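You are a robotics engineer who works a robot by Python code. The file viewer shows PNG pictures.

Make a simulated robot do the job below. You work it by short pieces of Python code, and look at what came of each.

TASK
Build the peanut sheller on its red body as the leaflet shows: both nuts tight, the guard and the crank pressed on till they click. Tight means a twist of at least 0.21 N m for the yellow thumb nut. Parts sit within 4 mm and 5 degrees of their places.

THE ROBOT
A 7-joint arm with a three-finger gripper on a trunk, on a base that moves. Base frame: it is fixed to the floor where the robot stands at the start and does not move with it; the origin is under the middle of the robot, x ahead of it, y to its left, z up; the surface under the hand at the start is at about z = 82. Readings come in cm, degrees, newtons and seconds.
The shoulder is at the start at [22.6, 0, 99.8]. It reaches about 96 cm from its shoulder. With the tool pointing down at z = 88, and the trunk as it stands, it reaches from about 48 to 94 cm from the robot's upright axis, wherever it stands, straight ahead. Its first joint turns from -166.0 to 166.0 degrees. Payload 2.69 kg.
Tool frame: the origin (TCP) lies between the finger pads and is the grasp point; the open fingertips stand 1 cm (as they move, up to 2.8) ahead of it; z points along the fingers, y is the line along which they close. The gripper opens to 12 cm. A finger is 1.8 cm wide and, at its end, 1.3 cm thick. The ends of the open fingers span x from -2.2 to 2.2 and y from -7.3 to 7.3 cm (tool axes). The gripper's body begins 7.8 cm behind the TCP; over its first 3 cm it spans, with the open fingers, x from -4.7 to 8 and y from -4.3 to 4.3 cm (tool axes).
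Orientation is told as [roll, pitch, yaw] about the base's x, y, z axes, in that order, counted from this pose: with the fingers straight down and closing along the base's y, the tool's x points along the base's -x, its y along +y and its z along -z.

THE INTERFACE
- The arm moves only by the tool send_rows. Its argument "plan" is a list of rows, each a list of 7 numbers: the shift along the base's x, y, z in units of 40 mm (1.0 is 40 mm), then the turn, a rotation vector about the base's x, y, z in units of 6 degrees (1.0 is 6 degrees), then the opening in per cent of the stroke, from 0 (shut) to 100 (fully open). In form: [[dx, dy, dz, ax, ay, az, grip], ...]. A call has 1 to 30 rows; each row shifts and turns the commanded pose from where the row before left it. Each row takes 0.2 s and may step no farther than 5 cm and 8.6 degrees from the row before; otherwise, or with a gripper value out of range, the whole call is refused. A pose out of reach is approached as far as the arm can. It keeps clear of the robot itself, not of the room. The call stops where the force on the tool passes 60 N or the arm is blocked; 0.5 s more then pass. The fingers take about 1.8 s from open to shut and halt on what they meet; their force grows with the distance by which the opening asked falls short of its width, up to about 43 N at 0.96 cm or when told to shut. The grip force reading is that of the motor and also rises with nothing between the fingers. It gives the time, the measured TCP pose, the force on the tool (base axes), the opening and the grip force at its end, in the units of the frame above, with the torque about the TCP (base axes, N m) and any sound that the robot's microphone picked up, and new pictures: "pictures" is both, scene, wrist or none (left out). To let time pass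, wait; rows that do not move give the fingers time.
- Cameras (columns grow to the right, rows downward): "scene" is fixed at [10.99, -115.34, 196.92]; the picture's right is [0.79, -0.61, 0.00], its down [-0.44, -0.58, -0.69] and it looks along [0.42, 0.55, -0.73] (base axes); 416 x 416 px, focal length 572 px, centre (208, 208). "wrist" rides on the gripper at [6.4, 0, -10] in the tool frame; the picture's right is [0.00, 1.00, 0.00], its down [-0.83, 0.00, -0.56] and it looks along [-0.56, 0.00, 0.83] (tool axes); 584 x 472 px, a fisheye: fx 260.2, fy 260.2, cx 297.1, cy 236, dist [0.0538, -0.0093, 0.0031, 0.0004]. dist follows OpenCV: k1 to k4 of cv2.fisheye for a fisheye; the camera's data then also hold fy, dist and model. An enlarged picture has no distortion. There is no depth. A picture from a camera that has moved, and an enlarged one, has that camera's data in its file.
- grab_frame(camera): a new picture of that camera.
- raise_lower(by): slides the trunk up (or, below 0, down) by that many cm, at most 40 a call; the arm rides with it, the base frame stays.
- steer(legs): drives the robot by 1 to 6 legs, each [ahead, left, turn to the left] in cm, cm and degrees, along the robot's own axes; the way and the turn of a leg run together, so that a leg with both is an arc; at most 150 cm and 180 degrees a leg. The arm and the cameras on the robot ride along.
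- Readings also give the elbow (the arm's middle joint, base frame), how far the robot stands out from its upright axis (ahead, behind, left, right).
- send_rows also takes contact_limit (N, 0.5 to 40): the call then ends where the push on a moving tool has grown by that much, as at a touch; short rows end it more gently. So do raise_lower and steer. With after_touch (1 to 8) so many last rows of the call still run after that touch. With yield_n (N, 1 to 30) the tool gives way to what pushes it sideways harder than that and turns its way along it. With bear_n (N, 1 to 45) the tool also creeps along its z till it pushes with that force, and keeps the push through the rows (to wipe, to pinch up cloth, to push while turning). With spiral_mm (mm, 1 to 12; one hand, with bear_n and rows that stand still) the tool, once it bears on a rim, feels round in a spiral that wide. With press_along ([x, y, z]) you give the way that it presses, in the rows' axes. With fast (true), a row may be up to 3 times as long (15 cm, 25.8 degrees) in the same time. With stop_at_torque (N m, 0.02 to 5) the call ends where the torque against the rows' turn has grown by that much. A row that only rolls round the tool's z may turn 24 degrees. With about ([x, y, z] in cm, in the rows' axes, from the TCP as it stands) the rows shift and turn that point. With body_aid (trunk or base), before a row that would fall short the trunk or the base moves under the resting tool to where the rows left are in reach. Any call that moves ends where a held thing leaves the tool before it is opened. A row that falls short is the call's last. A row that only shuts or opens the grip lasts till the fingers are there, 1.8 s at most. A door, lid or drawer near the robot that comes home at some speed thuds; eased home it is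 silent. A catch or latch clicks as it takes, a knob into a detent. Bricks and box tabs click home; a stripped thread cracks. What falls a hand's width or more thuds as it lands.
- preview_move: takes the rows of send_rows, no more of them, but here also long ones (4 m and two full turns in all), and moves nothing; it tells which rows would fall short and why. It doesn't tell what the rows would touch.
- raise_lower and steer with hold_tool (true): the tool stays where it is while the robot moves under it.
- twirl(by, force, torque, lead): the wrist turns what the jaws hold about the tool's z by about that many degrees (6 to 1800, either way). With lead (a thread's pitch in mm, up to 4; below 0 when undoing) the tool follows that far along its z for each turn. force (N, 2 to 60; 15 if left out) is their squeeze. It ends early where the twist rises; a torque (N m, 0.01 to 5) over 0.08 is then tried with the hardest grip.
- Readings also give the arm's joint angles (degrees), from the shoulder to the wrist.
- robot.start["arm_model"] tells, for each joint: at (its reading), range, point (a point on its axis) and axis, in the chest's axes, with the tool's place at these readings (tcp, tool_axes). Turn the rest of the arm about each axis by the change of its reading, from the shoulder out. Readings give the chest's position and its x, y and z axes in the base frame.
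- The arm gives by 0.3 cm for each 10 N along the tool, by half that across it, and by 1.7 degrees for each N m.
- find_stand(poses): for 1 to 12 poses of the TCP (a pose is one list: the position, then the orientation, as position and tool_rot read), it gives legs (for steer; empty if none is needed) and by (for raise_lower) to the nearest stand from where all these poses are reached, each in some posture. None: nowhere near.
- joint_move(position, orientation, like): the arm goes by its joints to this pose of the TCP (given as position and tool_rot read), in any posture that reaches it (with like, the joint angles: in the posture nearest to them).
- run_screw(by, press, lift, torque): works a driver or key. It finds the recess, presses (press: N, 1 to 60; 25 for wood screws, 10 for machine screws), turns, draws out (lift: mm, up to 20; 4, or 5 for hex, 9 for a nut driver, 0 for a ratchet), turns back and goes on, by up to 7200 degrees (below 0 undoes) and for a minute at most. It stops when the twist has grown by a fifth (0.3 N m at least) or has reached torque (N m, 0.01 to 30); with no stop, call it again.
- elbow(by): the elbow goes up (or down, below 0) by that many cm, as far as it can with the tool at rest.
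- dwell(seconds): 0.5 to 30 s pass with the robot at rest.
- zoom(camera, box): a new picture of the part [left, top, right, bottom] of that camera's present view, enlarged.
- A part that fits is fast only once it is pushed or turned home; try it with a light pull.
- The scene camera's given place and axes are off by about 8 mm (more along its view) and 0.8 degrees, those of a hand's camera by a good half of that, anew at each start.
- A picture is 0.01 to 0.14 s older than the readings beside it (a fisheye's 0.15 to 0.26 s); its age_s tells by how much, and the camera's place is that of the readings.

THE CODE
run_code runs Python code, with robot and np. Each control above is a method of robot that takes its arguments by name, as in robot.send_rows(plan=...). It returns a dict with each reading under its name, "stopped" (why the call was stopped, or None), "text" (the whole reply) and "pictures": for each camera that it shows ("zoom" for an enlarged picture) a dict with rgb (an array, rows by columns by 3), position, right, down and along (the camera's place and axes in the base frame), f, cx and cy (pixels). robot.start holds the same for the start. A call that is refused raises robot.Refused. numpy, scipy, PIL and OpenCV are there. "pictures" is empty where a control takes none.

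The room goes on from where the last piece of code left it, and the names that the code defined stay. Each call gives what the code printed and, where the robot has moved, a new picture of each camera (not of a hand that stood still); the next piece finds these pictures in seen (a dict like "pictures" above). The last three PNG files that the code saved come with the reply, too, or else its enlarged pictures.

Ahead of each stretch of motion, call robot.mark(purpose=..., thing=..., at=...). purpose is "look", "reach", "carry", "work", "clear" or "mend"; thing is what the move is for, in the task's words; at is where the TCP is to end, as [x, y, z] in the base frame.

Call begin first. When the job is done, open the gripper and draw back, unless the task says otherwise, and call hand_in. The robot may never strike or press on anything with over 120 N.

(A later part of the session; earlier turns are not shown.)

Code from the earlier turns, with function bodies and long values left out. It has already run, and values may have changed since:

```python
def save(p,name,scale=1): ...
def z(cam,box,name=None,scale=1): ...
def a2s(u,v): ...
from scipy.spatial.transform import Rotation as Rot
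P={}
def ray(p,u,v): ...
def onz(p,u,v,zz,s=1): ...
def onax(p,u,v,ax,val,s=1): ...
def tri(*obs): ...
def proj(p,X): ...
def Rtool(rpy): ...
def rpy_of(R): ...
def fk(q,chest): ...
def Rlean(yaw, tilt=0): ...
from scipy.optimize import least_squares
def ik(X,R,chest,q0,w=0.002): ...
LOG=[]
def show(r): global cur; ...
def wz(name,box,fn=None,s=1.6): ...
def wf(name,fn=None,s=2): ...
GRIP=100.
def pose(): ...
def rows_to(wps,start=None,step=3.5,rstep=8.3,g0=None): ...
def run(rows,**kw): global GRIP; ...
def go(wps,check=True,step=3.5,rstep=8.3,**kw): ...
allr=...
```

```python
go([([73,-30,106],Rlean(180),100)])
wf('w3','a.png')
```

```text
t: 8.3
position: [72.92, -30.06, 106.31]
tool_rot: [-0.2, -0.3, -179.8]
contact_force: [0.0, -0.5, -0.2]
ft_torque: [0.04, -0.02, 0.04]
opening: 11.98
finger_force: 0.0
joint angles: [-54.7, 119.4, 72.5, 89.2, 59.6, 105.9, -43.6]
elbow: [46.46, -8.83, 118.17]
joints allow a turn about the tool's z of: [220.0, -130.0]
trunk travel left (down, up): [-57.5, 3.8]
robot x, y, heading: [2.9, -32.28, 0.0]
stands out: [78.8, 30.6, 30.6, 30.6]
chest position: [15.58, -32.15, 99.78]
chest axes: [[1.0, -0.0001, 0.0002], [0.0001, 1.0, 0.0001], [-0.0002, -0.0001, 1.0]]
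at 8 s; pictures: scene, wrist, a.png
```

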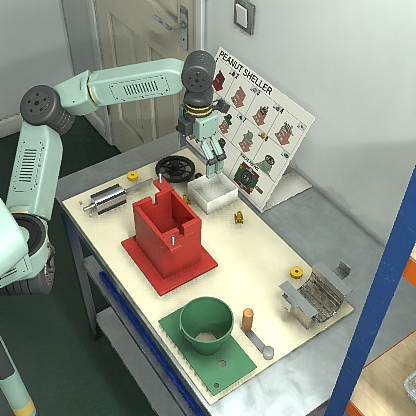

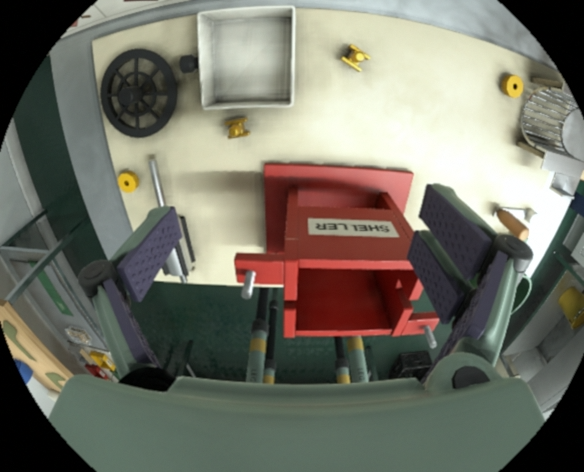

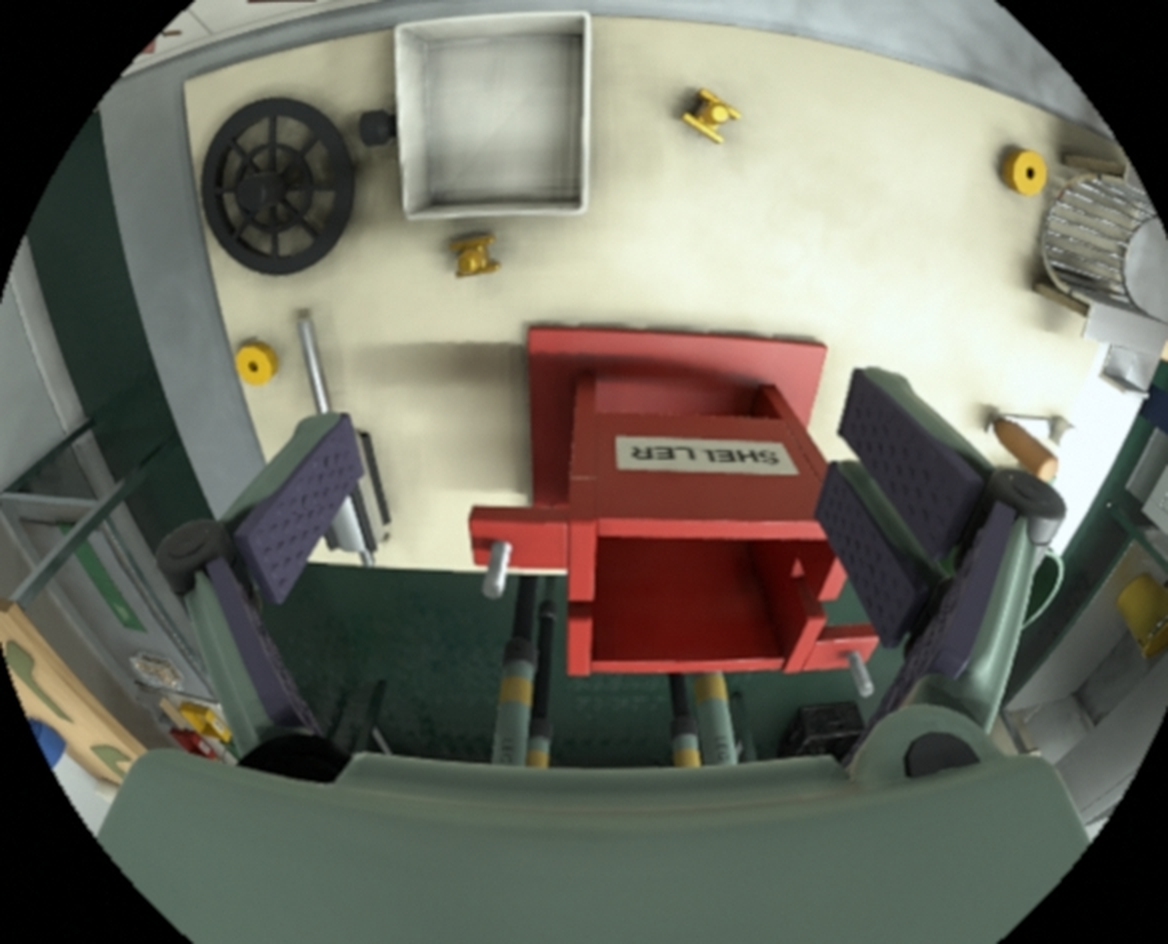

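```python
wz('w_body3a',[255,140,425,270],'a.png')
wz('w_body3b',[228,240,450,355],'b.png')
wz('w_drw3',[170,0,305,145],'c.png')
```

```text
at 8 s; pictures: a.png, b.png, c.png
```

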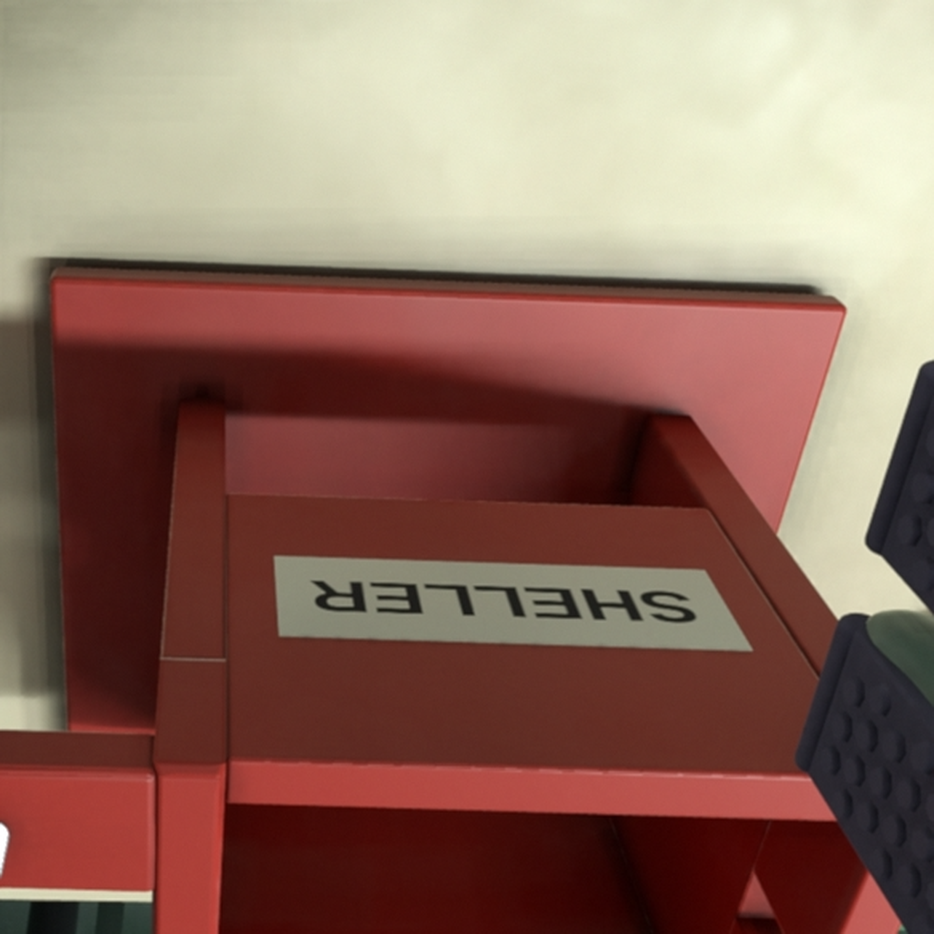

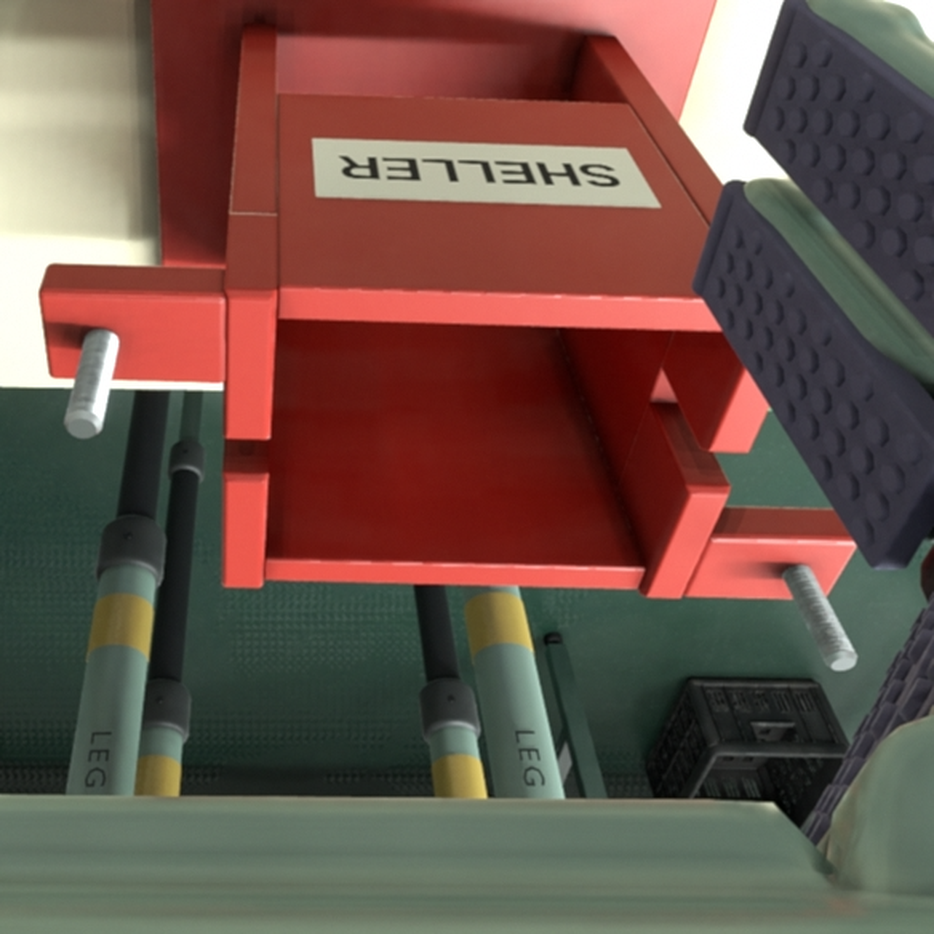

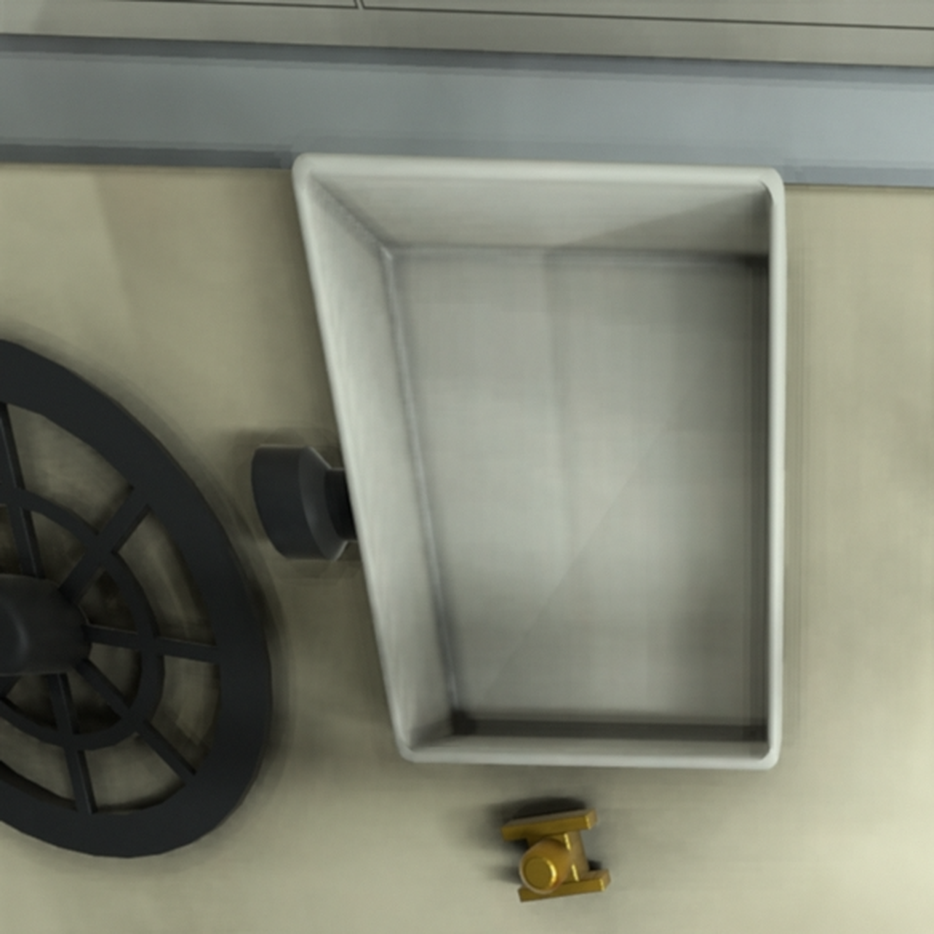

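```python
wz('w_guard3',[90,35,200,205],'a.png')
wz('w_blk3',[330,30,385,85],'b.png')
wz('w_scr3',[485,60,584,200],'c.png')
```

```text
at 8 s; pictures: a.png, b.png, c.png
```

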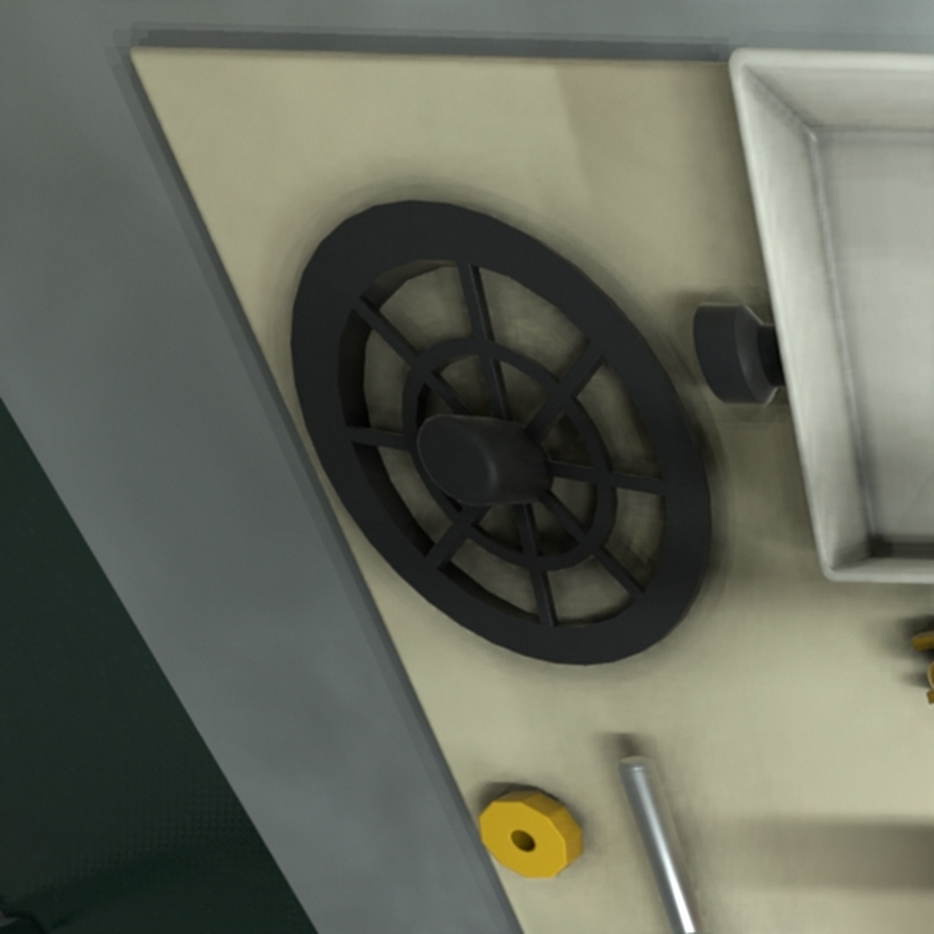

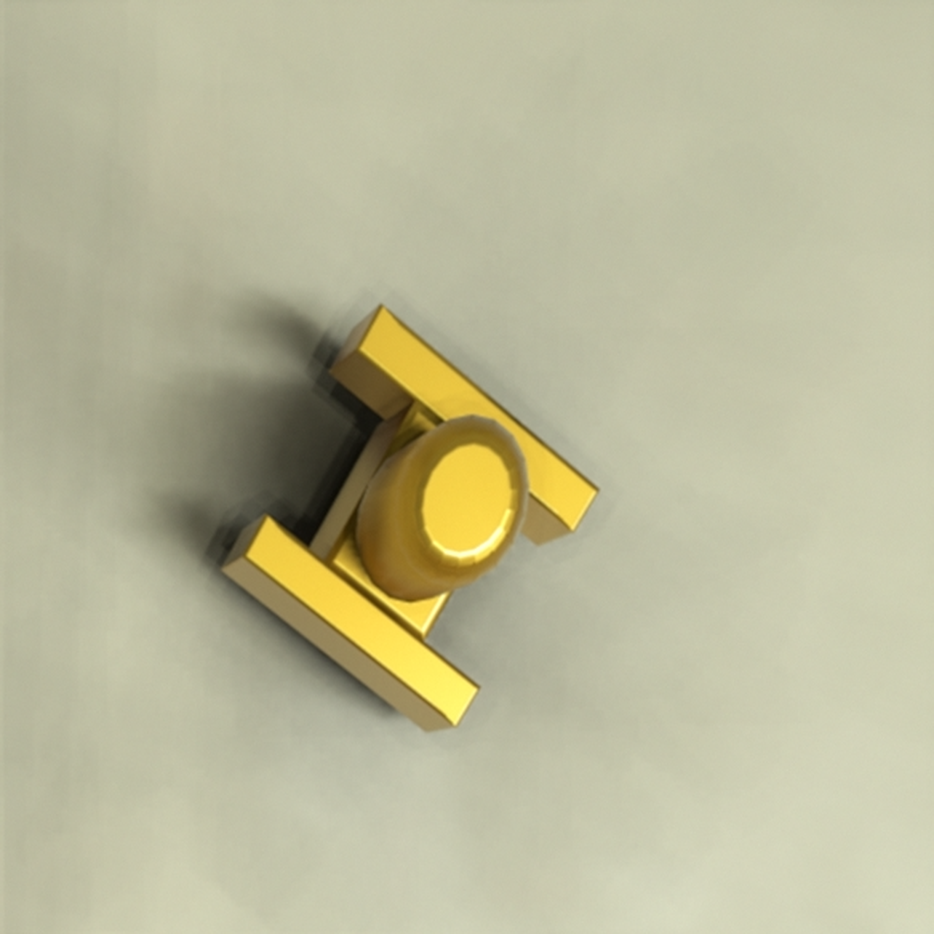

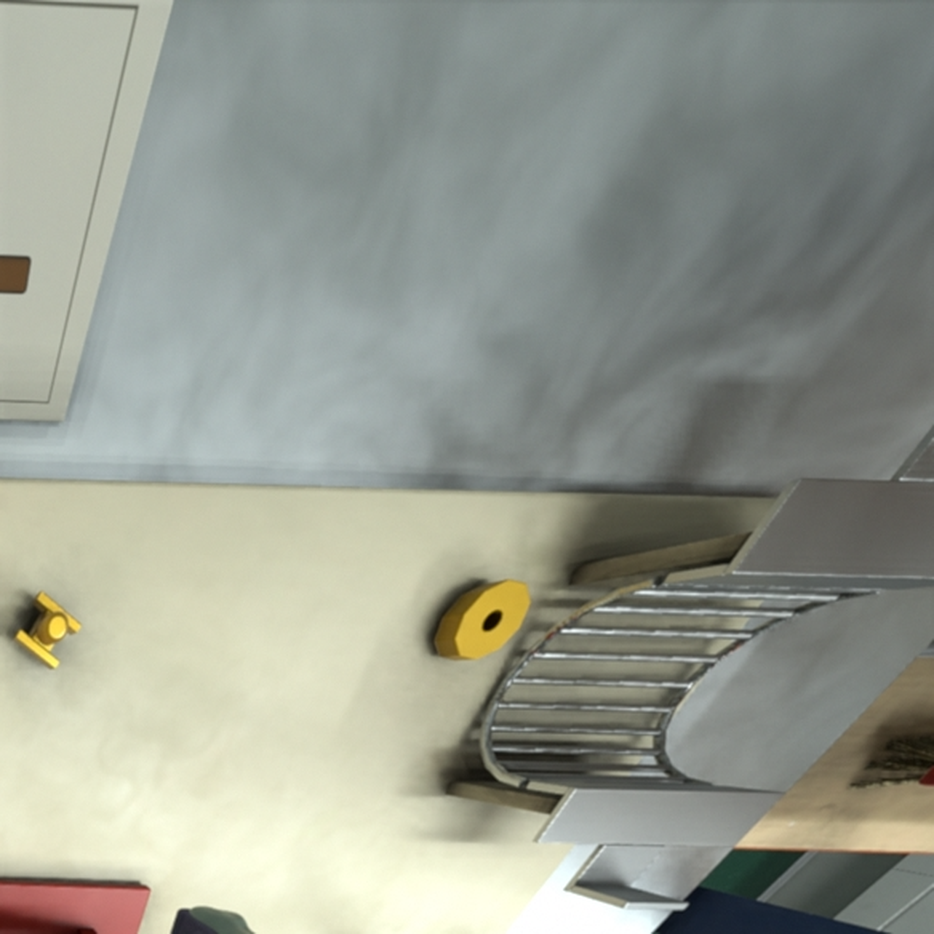

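```python
SW=934/584; SS=915/416
OBS={
'studP':[('w_body0',698,872),('w_body2b',206,735),('w_drw2',874,853),('w_body3b',82,428),('s_body',375,31)],
'studM':[('w_body1',310,532),('w_body2a',743,491),('w_body3b',843,661),('s_body',482,548)],
'nut1':[('w_rot0',500,721),('w_drw0',785,259),('w_body2b',279,701),('w_guard3',523,840),('s_body',147,37),('s_rot',553,309)],
'nut2':[('w_scr1',770,398),('w_nut2',717,691),('w_scr3',492,621),('s_scr',248,186)],
'blk1':[('w_body0',836,721),('w_drw0',255,431),('w_drw2',666,524),('w_drw3',539,874),('s_body',580,212)],
'blk2':[('w_body0',510,861),('w_body1',266,838),('w_drw2',243,150),('w_blk3',467,497),('s_drw',817,639)],
'lidhP':[('w_lid0',855,527),('w_lid1',801,537),('w_lid2',207,738)],
'lidhM':[('w_lid0',344,338),('w_lid1',141,236),('s_lid',449,772)],
'lidHP':[('w_lid0',750,442),('w_lid1',696,402),('w_lid2',410,506)],
'lid-+':[('w_lid0',812,314),('w_lid1',875,198),('w_lid2',671,798),('s_lid',23,299)],
'lid++':[('w_lid0',899,560),('w_lid1',842,590),('w_lid2',126,830)],
'lid--':[('w_lid0',282,292),('w_lid1',74,163),('s_lid',428,845)],
'lid+-':[('w_lid1',161,566),('s_lid',749,636)],
'bp-+':[('w_body0',768,145),('w_body1',757,162),('s_body',50,602)],
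'bp--':[('w_body0',120,111),('w_body1',167,128),('w_body2a',851,216)],
'bp+-':[('w_body1',93,553),('w_body2a',79,245),('w_body3a',845,311),('s_body',857,783)],
'bp++':[('w_body0',761,579),('w_drw0',171,270),('w_body3a',52,279)],
'scrNo+':[('w_scr1',596,264),('w_nut2',808,496),('w_scr3',537,841),('s_scr',42,354)],
'scrNi+':[('w_scr1',600,350),('w_nut2',737,499),('w_scr3',573,789),('s_scr',141,293)],
'scrFi+':[('w_scr1',617,571),('w_nut2',521,519),('w_scr3',731,572),('s_scr',434,120)],
'scrFo+':[('w_scr1',622,633),('w_nut2',452,523),('w_scr3',800,480),('s_scr',527,65)],
'slotP_in+':[('w_body2b',392,344),('s_body',354,293)],
'slotP_in-':[('w_body2b',464,342),('s_body',313,312)],
'slotM_out+':[('w_body2a',407,563),('s_body',577,553),('w_body1',308,568)],
'pegA':[('w_rot0',377,173),('w_body2b',800,518),('s_rot',151,695)],
'pegB':[('w_rot0',605,182),('w_body2b',790,648),('s_rot',54,569)],
'mat++':[('w_drw0',735,634),('w_drw2',456,852),('w_guard3',131,48),('s_drw',341,50)],
}
def cam_R(p): return np.stack([p['right'],p['down'],p['along']],1)
def vkey(n): return tuple(np.round(P[n]['position'],2))
CAL={'w':np.zeros(6),'s':np.zeros(6),'v':{}}
def corr(p,kind,cal=None,vk=None):
    cal=cal or CAL
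    d=cal[kind];R=cam_R(p);o=np.array(p['position'],float)
    o2=o+R@d[:3];R2=R@Rot.from_rotvec(np.radians(d[3:])).as_matrix()
    if kind=='w':
        v=cal['v'].get(tuple(np.round(p['position'],2)))
        if v is not None:
            o2=o2+v[:3];R2=Rot.from_rotvec(np.radians(v[3:])).as_matrix()@R2
    q=dict(p);q['position']=o2;q['right'],q['down'],q['along']=R2.T;return q
def C(n): return corr(P[n],n[0])
def sc(n): return SW if n[0]=='w' else SS
def bundle(verbose=True):
    names=list(OBS);vs=sorted({vkey(o[0]) for n in names for o in OBS[n] if o[0][0]=='w'})
    X0=np.array([tri(*[(C(o[0]),o[1],o[2],sc(o[0])) for o in OBS[n]])[0] for n in names])
    pics=sorted({o[0] for n in names for o in OBS[n]})
    def unpack(x):
        cal={'w':x[:6],'s':x[6:12],'v':{v:x[12+6*i:18+6*i] for i,v in enumerate(vs)}}
        return cal,x[12+6*len(vs):].reshape(-1,3)
    def f(x,det=False):
        cal,X=unpack(x);cs={n:corr(P[n],n[0],cal) for n in pics};res=[];dd=[]
        for n,Xi in zip(names,X):
            for o in OBS[n]:
                e=proj(cs[o[0]],Xi)[0]*sc(o[0])-np.array(o[1:3]);res+=list(e/1.5);dd.append((n,o[0],e))
        if det: return dd
        res+=list(cal['w']/[.3,.3,.3,.35,.35,.35])+list(cal['s']/[.8,.8,1.5,.8,.8,.8])
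        for v in vs: res+=list(cal['v'][v]/[.05,.05,.05,.07,.07,.07])
        return np.array(res)
    s=least_squares(f,np.r_[CAL['w'],CAL['s'],np.zeros(6*len(vs)),X0.ravel()],loss='soft_l1',f_scale=2)
    cal,X=unpack(s.x);CAL.update(cal)
    cov=np.linalg.inv(s.jac.T@s.jac);sd=np.sqrt(np.diag(cov))
    print('w',cal['w'],'+-',sd[:6]);print('s',cal['s'])
    if verbose:
        for v in vs: print(v,cal['v'][v])
        for n,Xi in zip(names,X): print(n,Xi)
        for n,pn,e in f(s.x,True):
            if np.linalg.norm(e)>3: print('  res',n,pn,e)
    return dict(zip(names,X))
PT=bundle()
```

```text
w [ 0.28  0.2   0.21  0.12 -0.42  0.33] +- [0.12 0.19 0.26 0.06 0.14 0.19]
s [-0.4  -0.5   1.21  0.64  0.21 -0.81]
(np.float64(38.36), np.float64(-22.1), np.float64(125.17)) [ 0.07  0.01 -0.04 -0.02  0.02  0.34]
(np.float64(41.28), np.float64(-54.12), np.float64(125.16)) [ 0.05 -0.01 -0.04  0.01  0.04  0.35]
(np.float64(59.22), np.float64(-50.14), np.float64(121.69)) [-0.75 -0.42  0.16  0.07 -0.02 -4.65]
(np.float64(79.6), np.float64(-30.18), np.float64(116.11)) [-0.    0.27 -0.01 -0.02 -0.01 -0.7 ]
studP [ 64.7  -25.96 102.54]
studM [ 55.85 -44.33 102.43]
nut1 [67.97 -5.35 85.16]
nut2 [ 81.99 -58.93  85.04]
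blk1 [ 73.86 -22.89  87.2 ]
blk2 [ 81.93 -36.5   87.05]
lidhP [ 56.4  -52.46  85.25]
lidhM [ 47.75 -71.02  85.21]
lidHP [ 52.28 -55.71  85.12]
lid-+ [ 46.73 -50.63  85.17]
lid++ [ 58.2  -51.05  85.14]
lid-- [ 45.95 -72.39  85.16]
lid+- [ 57.42 -72.87  85.17]
bp-+ [ 52.36 -24.86  84.52]
bp-- [ 51.35 -44.58  84.56]
bp+- [ 68.02 -45.4   84.61]
bp++ [ 69.04 -25.75  84.57]
scrNo+ [ 72.44 -62.19  90.29]
scrNi+ [ 74.99 -62.28  90.38]
scrFi+ [ 82.94 -62.56  90.3 ]
scrFo+ [ 85.49 -62.67  90.31]
slotP_in+ [ 61.24 -29.57  96.58]
slotP_in- [ 59.85 -29.49  96.56]
slotM_out+ [ 60.61 -41.81  96.7 ]
pegA [ 50.89 -11.52  84.31]
pegB [51.09 -5.51 84.3 ]
mat++ [88.86 -3.01 83.24]
  res studM w_body3b [-2.95  1.12]
  res scrNi+ w_scr3 [ 3.06 -0.18]
at 8 s; pictures: none, as the robot has not moved
```

```python
print({n:P[n]['age_s'] for n in ['w2','w_body2a','w3','w_body3a','w_scr3']})
r=robot.dwell(seconds=0.5);show(r)
wf('w4')
wz('w_body4b',[228,240,450,355],'a.png')
wz('w_drw4',[170,0,305,145],'b.png')
wz('w_guard4',[90,35,200,205],'c.png')
wz('w_body4a',[255,140,425,270]);wz('w_blk4',[330,30,385,85]);wz('w_scr4',[485,60,584,200])
print(P['w4']['position'],P['w3']['position'],P['w4']['right'],P['w3']['right'])
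```

```text
{'w2': 0.244, 'w_body2a': 0.244, 'w3': 0.234, 'w_body3a': 0.234, 'w_scr3': 0.234}
t: 8.8
position: [72.91, -30.07, 106.32]
tool_rot: [-0.4, -0.2, 180.0]
contact_force: [0.7, 0.3, 0.0]
mean force: [0.14, -0.24, -0.24]
ft_torque: [0.01, -0.02, -0.01]
opening: 11.98
finger_force: 0.1
joint angles: [-54.7, 119.4, 72.5, 89.3, 59.6, 105.9, -43.5]
elbow: [46.46, -8.83, 118.17]
trunk travel left (down, up): [-57.5, 3.8]
robot x, y, heading: [2.89, -32.28, 0.0]
stands out: [78.7, 30.6, 30.6, 30.6]
chest position: [15.58, -32.15, 99.78]
chest axes: [[1.0, -0.0001, 0.0], [0.0001, 1.0, 0.0], [0.0, 0.0, 1.0]]
[ 79.74 -30.13 116.1 ] [ 79.6  -30.18 116.11] [ 0.01 -1.   -0.  ] [ 0.01 -1.   -0.  ]
at 9 s; pictures: scene, wrist, a.png, b.png, c.png
```

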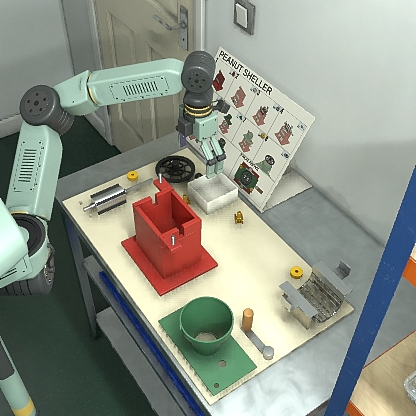

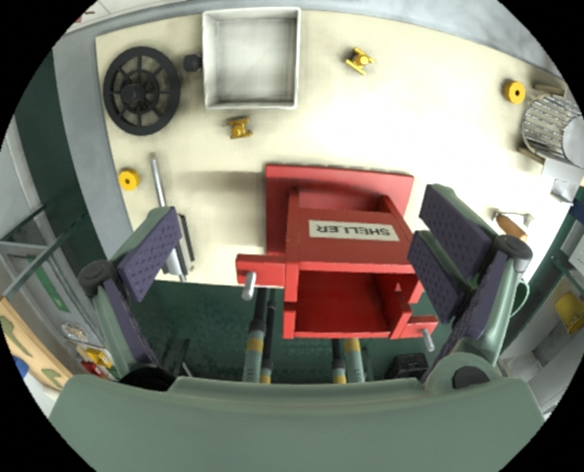

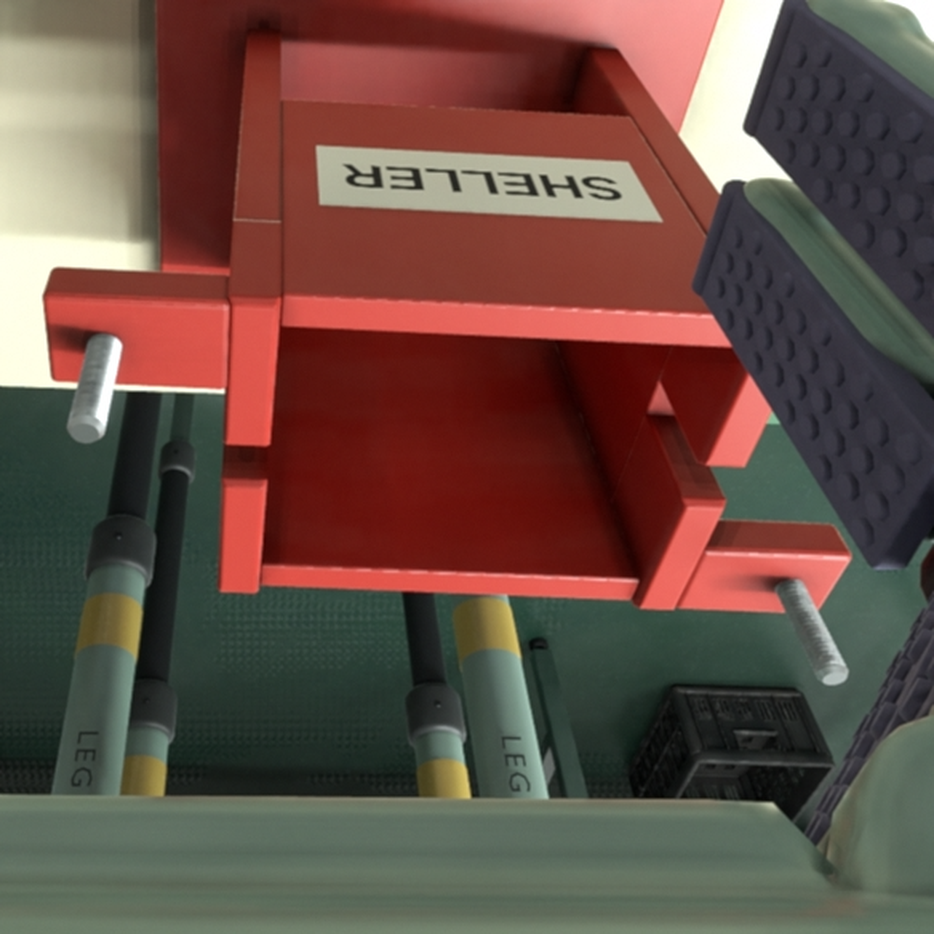

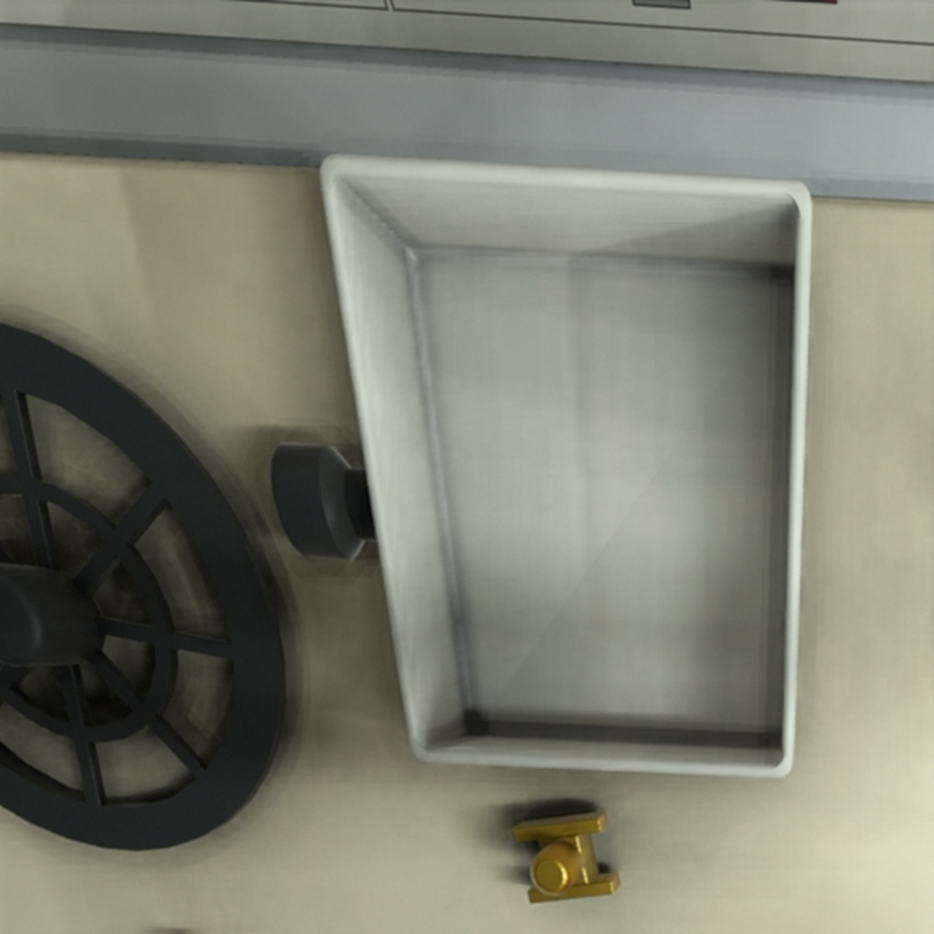

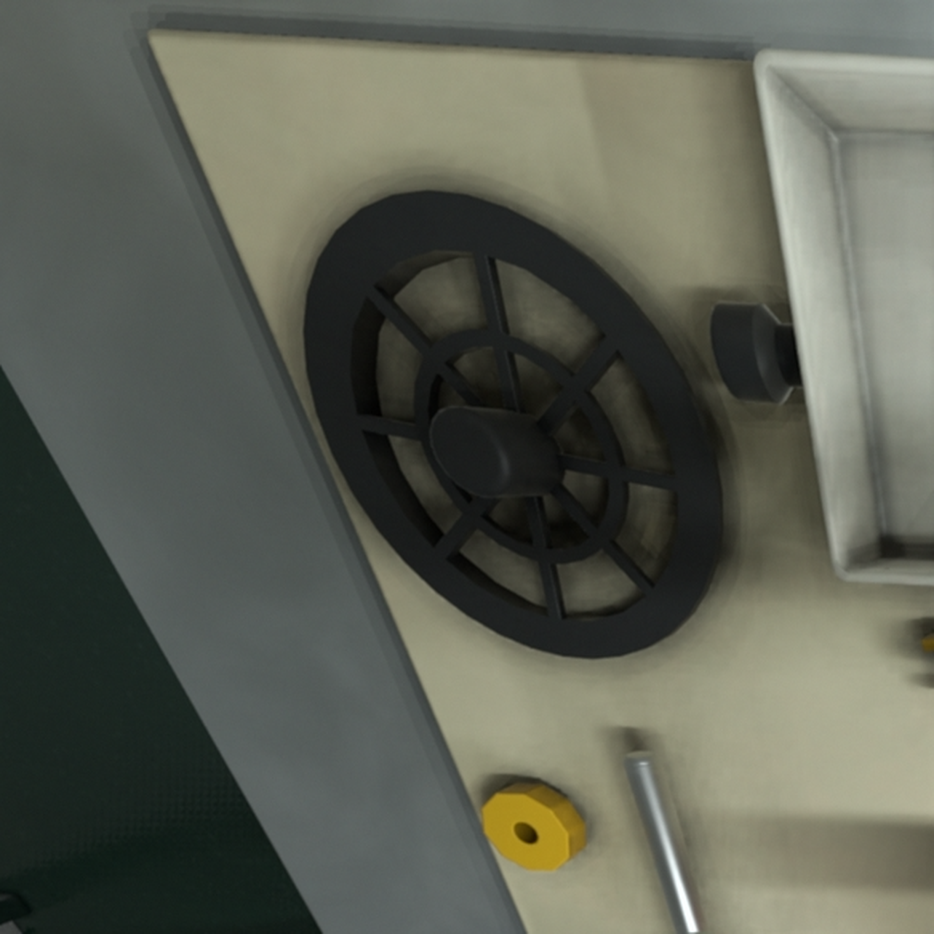

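```python
np.set_printoptions(precision=3)
reads={'w0':robot.start,'w1':LOG[0],'w2':LOG[1],'w3':LOG[2],'w4':LOG[3]}
Rn=np.array([[0,1,0],[-0.8305,0,-0.557],[-0.557,0,0.8305]]).T
for n,r in reads.items():
    X=np.array(r['position']);R=Rtool(r['tool_rot']);p=P[n]
    t,Rf,_=fk(r['joint angles'],np.array(r['chest position']))
    print(n,'cam in tool',R.T@(p['position']-X),Rot.from_matrix(R.T@cam_R(p)@Rn.T).as_rotvec(degrees=True),'| fk-read',t-X,Rot.from_matrix(Rf@R.T).as_rotvec(degrees=True),'| cam in fk',Rf.T@(p['position']-t),Rot.from_matrix(Rf.T@cam_R(p)@Rn.T).as_rotvec(degrees=True))
for i in range(3):
    p=robot.grab_frame(camera='wrist');print(p['pictures']['wrist']['position'],p.get('position'))
save(P['w_body4a'],'a.png',1.6);save(P['w_blk4'],'b.png',1.6);save(P['w_scr4'],'c.png',1.6)
```

```text
w0 cam in tool [ 6.15   0.009 -9.89 ] [ 0.003  0.078 -0.41 ] | fk-read [0.028 0.023 0.005] [ 0.043 -0.014  0.116] | cam in fk [ 6.176  0.007 -9.887] [ 0.047  0.092 -0.293]
w1 cam in tool [ 6.36   0.159 -9.79 ] [ 0.02   0.106 -0.37 ] | fk-read [-0.082  0.003 -0.095] [ 0.043 -0.014  0.116] | cam in fk [ 6.276  0.177 -9.886] [ 0.063  0.12  -0.254]
w2 cam in tool [ 6.358 -0.183 -9.92 ] [-0.11  0.23 -0.22] | fk-read [-0.082 -0.044 -0.014] [ 0.021 -0.05  -0.071] | cam in fk [ 6.31  -0.282 -9.936] [-0.161  0.251 -0.291]
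w3 cam in tool [ 6.628  0.109 -9.835] [-0.011  0.122 -0.204] | fk-read [ 0.073 -0.065 -0.075] [ 0.005 -0.072 -0.002] | cam in fk [ 6.568  0.042 -9.901] [-0.016  0.05  -0.205]
w4 cam in tool [ 6.796 -0.008 -9.804] [-0.132  0.065 -0.298] | fk-read [ 0.048 -0.083 -0.114] [-0.144  0.049  0.016] | cam in fk [ 6.739 -0.066 -9.923] [ 0.012  0.114 -0.283]
[ 79.74 -30.13 116.1 ] None
[ 79.74 -30.13 116.1 ] None
[ 79.74 -30.13 116.1 ] None
at 9 s; pictures: a.png, b.png, c.png
```

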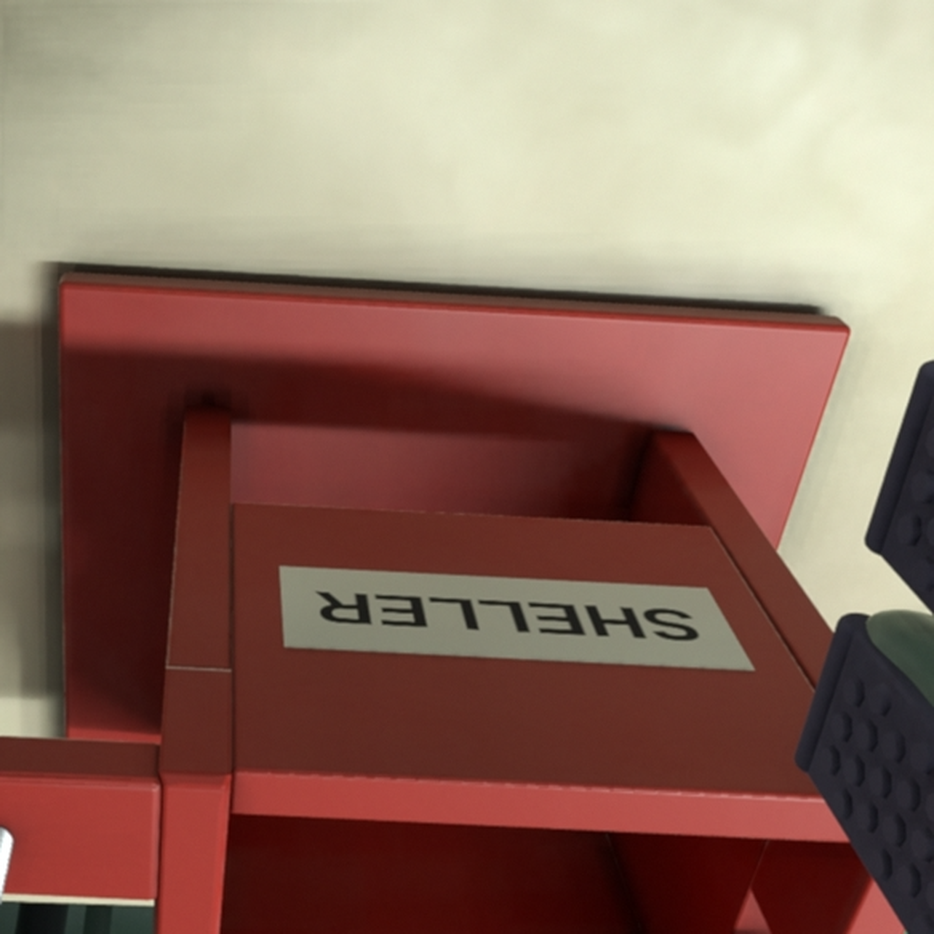

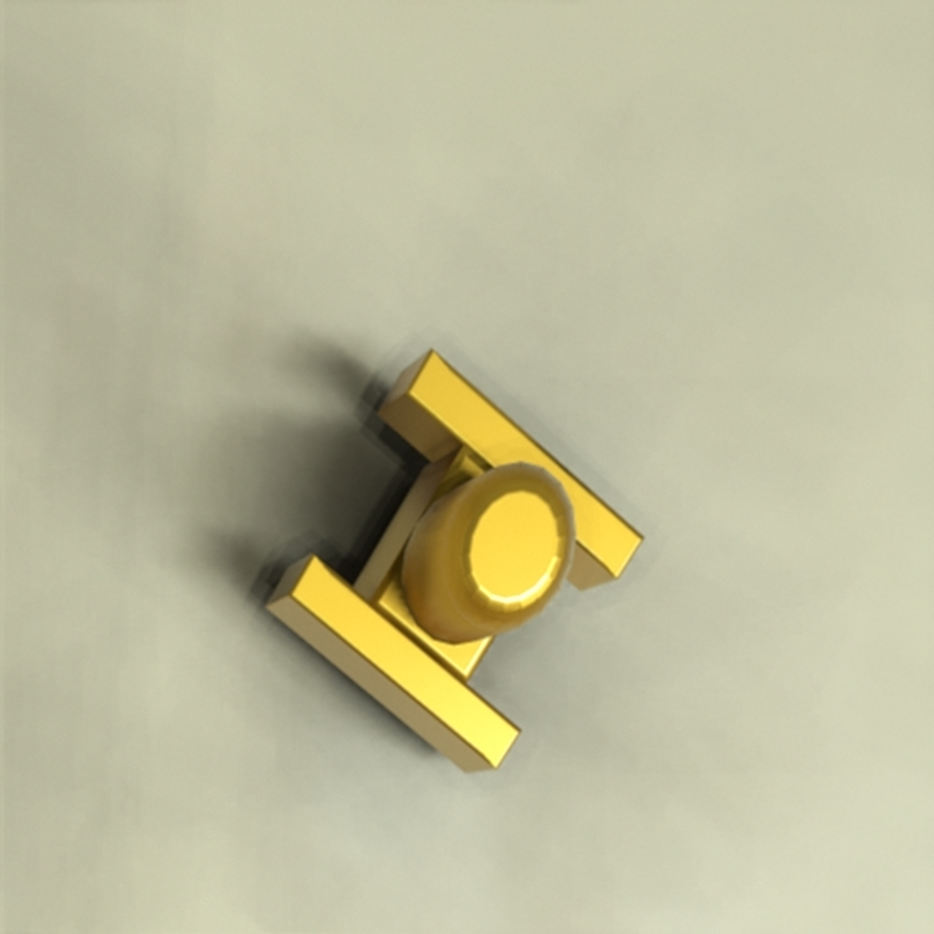

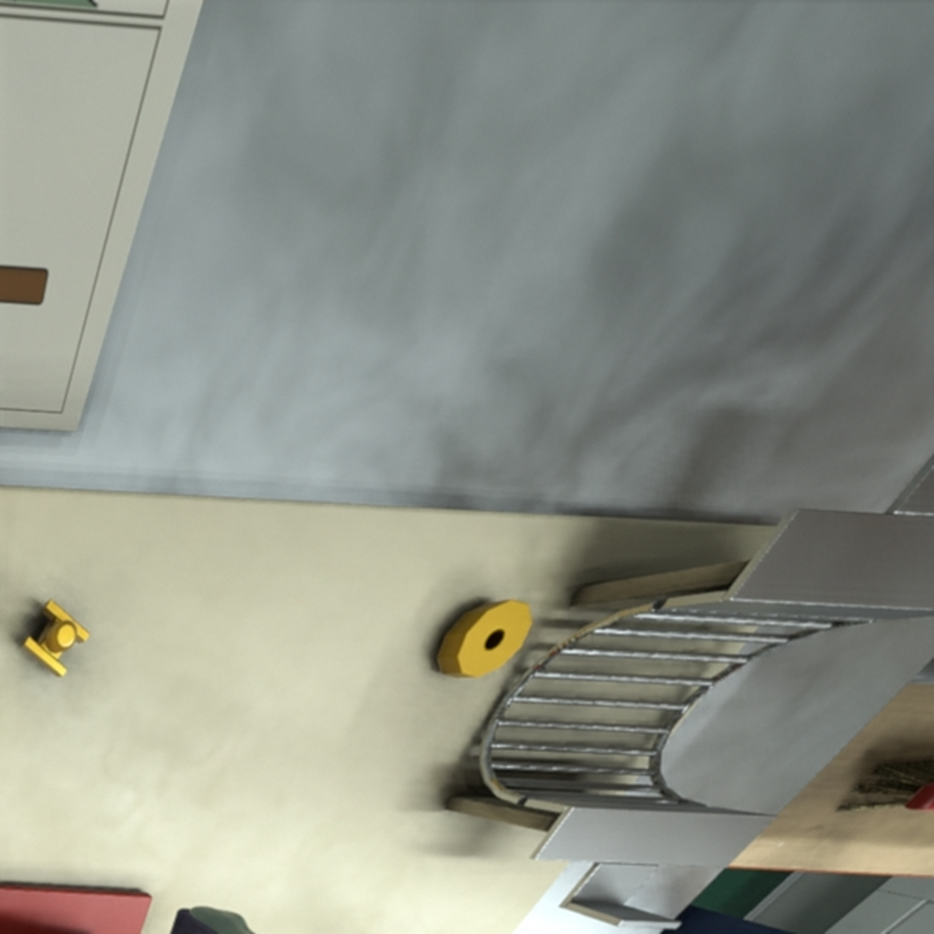

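```python
def est(r):
    X=np.array(r['position'],float);R=Rtool(r['tool_rot'])
    t,Rf,_=fk(r['joint angles'],np.zeros(3));Rc=np.array(r['chest axes']).T
    t=Rc@t+np.array(r['chest position']);Rf=Rc@Rf
    u,_,vt=np.linalg.svd(R*0.4+Rf*0.6)
    return (X+t)/2,u@vt
def pose(): return est(cur)
VIEW={};VP={}
for n,r in reads.items():
    VP[n]=est(r)
    for k in P:
        if k[0]=='w' and np.allclose(P[k]['position'],P[n]['position']): VIEW[k]=n
LOOSE={'w2','w3'}
def reg(name):
    vn='t%.1f'%cur['t'];VP[vn]=est(cur);VIEW[name]=vn
def wz(name,box,fn=None,s=1.6):
    P[name]=z('wrist',box,fn,s);reg(name);return P[name]
def wf(name,fn=None,s=2):
    P[name]=robot.grab_frame(camera='wrist')['pictures']['wrist'];reg(name)
    if fn: save(P[name],fn,s)
    return P[name]
Tn=np.array([6.4,0,-10.])
u,_,vt=np.linalg.svd(Rn);Rn=u@vt
CAL={'w':np.zeros(6),'s':CAL['s'],'v':{}}
def corr(n,cal=None,tool=False):
    cal=cal or CAL;p=P[n]
    if n[0]=='s':
        d=cal['s'];R=cam_R(p);o2=np.array(p['position'],float)+R@d[:3];R2=R@Rot.from_rotvec(np.radians(d[3:])).as_matrix()
    else:
        X,R=(np.zeros(3),np.eye(3)) if tool else VP[VIEW[n]]
        v=None if tool else cal['v'].get(VIEW[n])
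        if v is not None: X=X+v[:3];R=Rot.from_rotvec(np.radians(v[3:])).as_matrix()@R
        d=cal['w'];o2=X+R@(Tn+d[:3]);R2=R@Rot.from_rotvec(np.radians(d[3:])).as_matrix()@Rn
    q=dict(p);q['position']=o2;q['right'],q['down'],q['along']=R2.T;return q
def C(n): return corr(n)
def CT(n): return corr(n,tool=True)
EXTRA=[]
def bundle(verbose=True):
    names=list(OBS);vs=sorted({VIEW[o[0]] for n in names for o in OBS[n] if o[0][0]=='w'})
    X0=np.array([tri(*[(C(o[0]),o[1],o[2],sc(o[0])) for o in OBS[n]])[0] for n in names])
    pics=sorted({o[0] for n in names for o in OBS[n]})
    def unpack(x):
        cal={'w':x[:6],'s':x[6:12],'v':{v:x[12+6*i:18+6*i] for i,v in enumerate(vs)}}
        return cal,x[12+6*len(vs):].reshape(-1,3)
    def f(x,det=False):
        cal,X=unpack(x);cs={n:corr(n,cal) for n in pics};res=[];dd=[]
        for n,Xi in zip(names,X):
            for o in OBS[n]:
                e=proj(cs[o[0]],Xi)[0]*sc(o[0])-np.array(o[1:3]);res+=list(e/(2.5 if n.startswith('bp') else 1.3));dd.append((n,o[0],e))
        if det: return dd
        res+=list(cal['w']/[.3,.3,.3,.35,.35,.35])+list(cal['s']/[.8,.8,1.5,.8,.8,.8])
        for v in vs: res+=list(cal['v'][v]/([2,2,2,5,5,5] if v in LOOSE else [.04,.04,.04,.06,.06,.06]))
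        D=dict(zip(names,X))
        for g in EXTRA: res+=list(g(cal,D))
        return np.array(res)
    s=least_squares(f,np.r_[CAL['w'],CAL['s'],np.concatenate([CAL['v'].get(v,np.zeros(6)) for v in vs]),X0.ravel()])
    cal,X=unpack(s.x);CAL.update(cal)
    cov=np.linalg.inv(s.jac.T@s.jac);sd=np.sqrt(np.diag(cov))
    print('w',cal['w'],'+-',sd[:6]);print('s',cal['s'],'cost',s.cost,len(s.fun)-len(s.x))
    if verbose:
        for v in vs: print(v,cal['v'][v])
        for n,Xi,e in zip(names,X,sd[12+6*len(vs):].reshape(-1,3)): print(n,Xi.round(2),e.round(2))
        for n,pn,e in f(s.x,True):
            if np.linalg.norm(e)>3: print('  res',n,pn,e)
    return dict(zip(names,X))
for n,o in {'studP':('w_body4b',86,433),'studM':('w_body4b',834,675),'nut1':('w_guard4',526,832),'nut2':('w_scr4',494,639),'blk1':('w_drw4',550,874),'blk2':('w_blk4',516,545),'bp+-':('w_body4a',849,331),'bp++':('w_body4a',60,284),'scrNo+':('w_scr4',532,858),'scrNi+':('w_scr4',569,808),'scrFi+':('w_scr4',727,599),'scrFo+':('w_scr4',799,509),'mat++':('w_guard4',149,32)}.items(): OBS[n].append(o)
def level(cal,D):
    zl=[D[k][2] for k in ('lidhP','lidhM','lidHP','lid-+','lid++','lid--','lid+-')]
    return [(D['nut1'][2]-D['nut2'][2])/.03,(D['studP'][2]-D['studM'][2])/.03,(D['blk1'][2]-D['blk2'][2])/.03]
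EXTRA=[level]
PT=bundle()
# finger tips in the tool frame
for n,pts,yy in (('w_fing0',[(186,150),(138,301),(119,360),(80,481)],6.0),('w_fing1',[(738,192),(783,350)],-6.0)):
    for u,v in pts: print(n,onax(CT(n),u,v,1,yy,SW))
```

```text
w [-0.089 -0.099  0.001  0.168  0.179 -0.466] +- [0.06  0.054 0.288 0.049 0.06  0.12 ]
s [-0.273 -0.119  0.35   0.721  0.135 -1.115] cost 51.53238384792502 140
w0 [ 0.013  0.012 -0.001 -0.061  0.006  0.007]
w1 [-0.012 -0.013 -0.032  0.027  0.022 -0.004]
w2 [-0.749 -0.614  0.217 -0.066 -0.186 -5.135]
w3 [-0.225 -0.235  0.047 -0.153  0.01  -1.291]
w4 [-0.     0.001  0.033 -0.03   0.022  0.013]
studP [ 64.31 -26.2  102.67] [0.04 0.04 0.29]
studM [ 55.49 -44.75 102.65] [0.04 0.04 0.29]
nut1 [67.58 -5.49 85.21] [0.07 0.07 0.3 ]
nut2 [ 81.86 -59.25  85.21] [0.08 0.08 0.3 ]
blk1 [ 73.58 -23.07  87.25] [0.05 0.05 0.3 ]
blk2 [ 81.71 -36.74  87.23] [0.06 0.06 0.3 ]
lidhP [ 56.16 -52.87  85.35] [0.05 0.05 0.31]
lidhM [ 47.59 -71.55  85.29] [0.09 0.09 0.31]
lidHP [ 52.05 -56.15  85.22] [0.06 0.06 0.31]
lid-+ [ 46.46 -51.09  85.22] [0.06 0.05 0.3 ]
lid++ [ 57.97 -51.45  85.24] [0.05 0.05 0.31]
lid-- [ 45.79 -72.94  85.24] [0.09 0.09 0.31]
lid+- [ 57.29 -73.35  85.29] [0.09 0.09 0.31]
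bp-+ [ 51.97 -25.19  84.58] [0.07 0.08 0.32]
bp-- [ 51.07 -44.99  84.62] [0.06 0.06 0.32]
bp+- [ 67.78 -45.73  84.76] [0.05 0.05 0.31]
bp++ [ 68.72 -25.98  84.67] [0.06 0.05 0.31]
scrNo+ [ 72.27 -62.56  90.48] [0.07 0.07 0.3 ]
scrNi+ [ 74.83 -62.64  90.56] [0.08 0.08 0.3 ]
scrFi+ [ 82.8  -62.88  90.52] [0.09 0.09 0.3 ]
scrFo+ [ 85.37 -62.99  90.55] [0.09 0.09 0.3 ]
slotP_in+ [ 60.85 -29.92  96.75] [0.05 0.12 0.33]
slotP_in- [ 59.47 -29.84  96.72] [0.05 0.11 0.32]
slotM_out+ [ 60.27 -42.21  96.93] [0.04 0.05 0.3 ]
pegA [ 50.46 -11.78  84.32] [0.06 0.07 0.31]
pegB [50.62 -5.75 84.31] [0.07 0.09 0.31]
mat++ [88.53 -3.1  83.36] [0.11 0.11 0.31]
  res scrNo+ w_scr1 [-2.379  1.876]
  res scrNi+ w_scr4 [ 3.015 -0.771]
w_fing0 [2.137 6.    0.697]
w_fing0 [0.352 6.    0.676]
w_fing0 [-0.435  6.     0.672]
w_fing0 [-2.238  6.     0.662]
w_fing1 [ 0.914 -6.     0.567]
w_fing1 [-0.843 -6.     0.521]
at 9 s; pictures: none, as the robot has not moved
```

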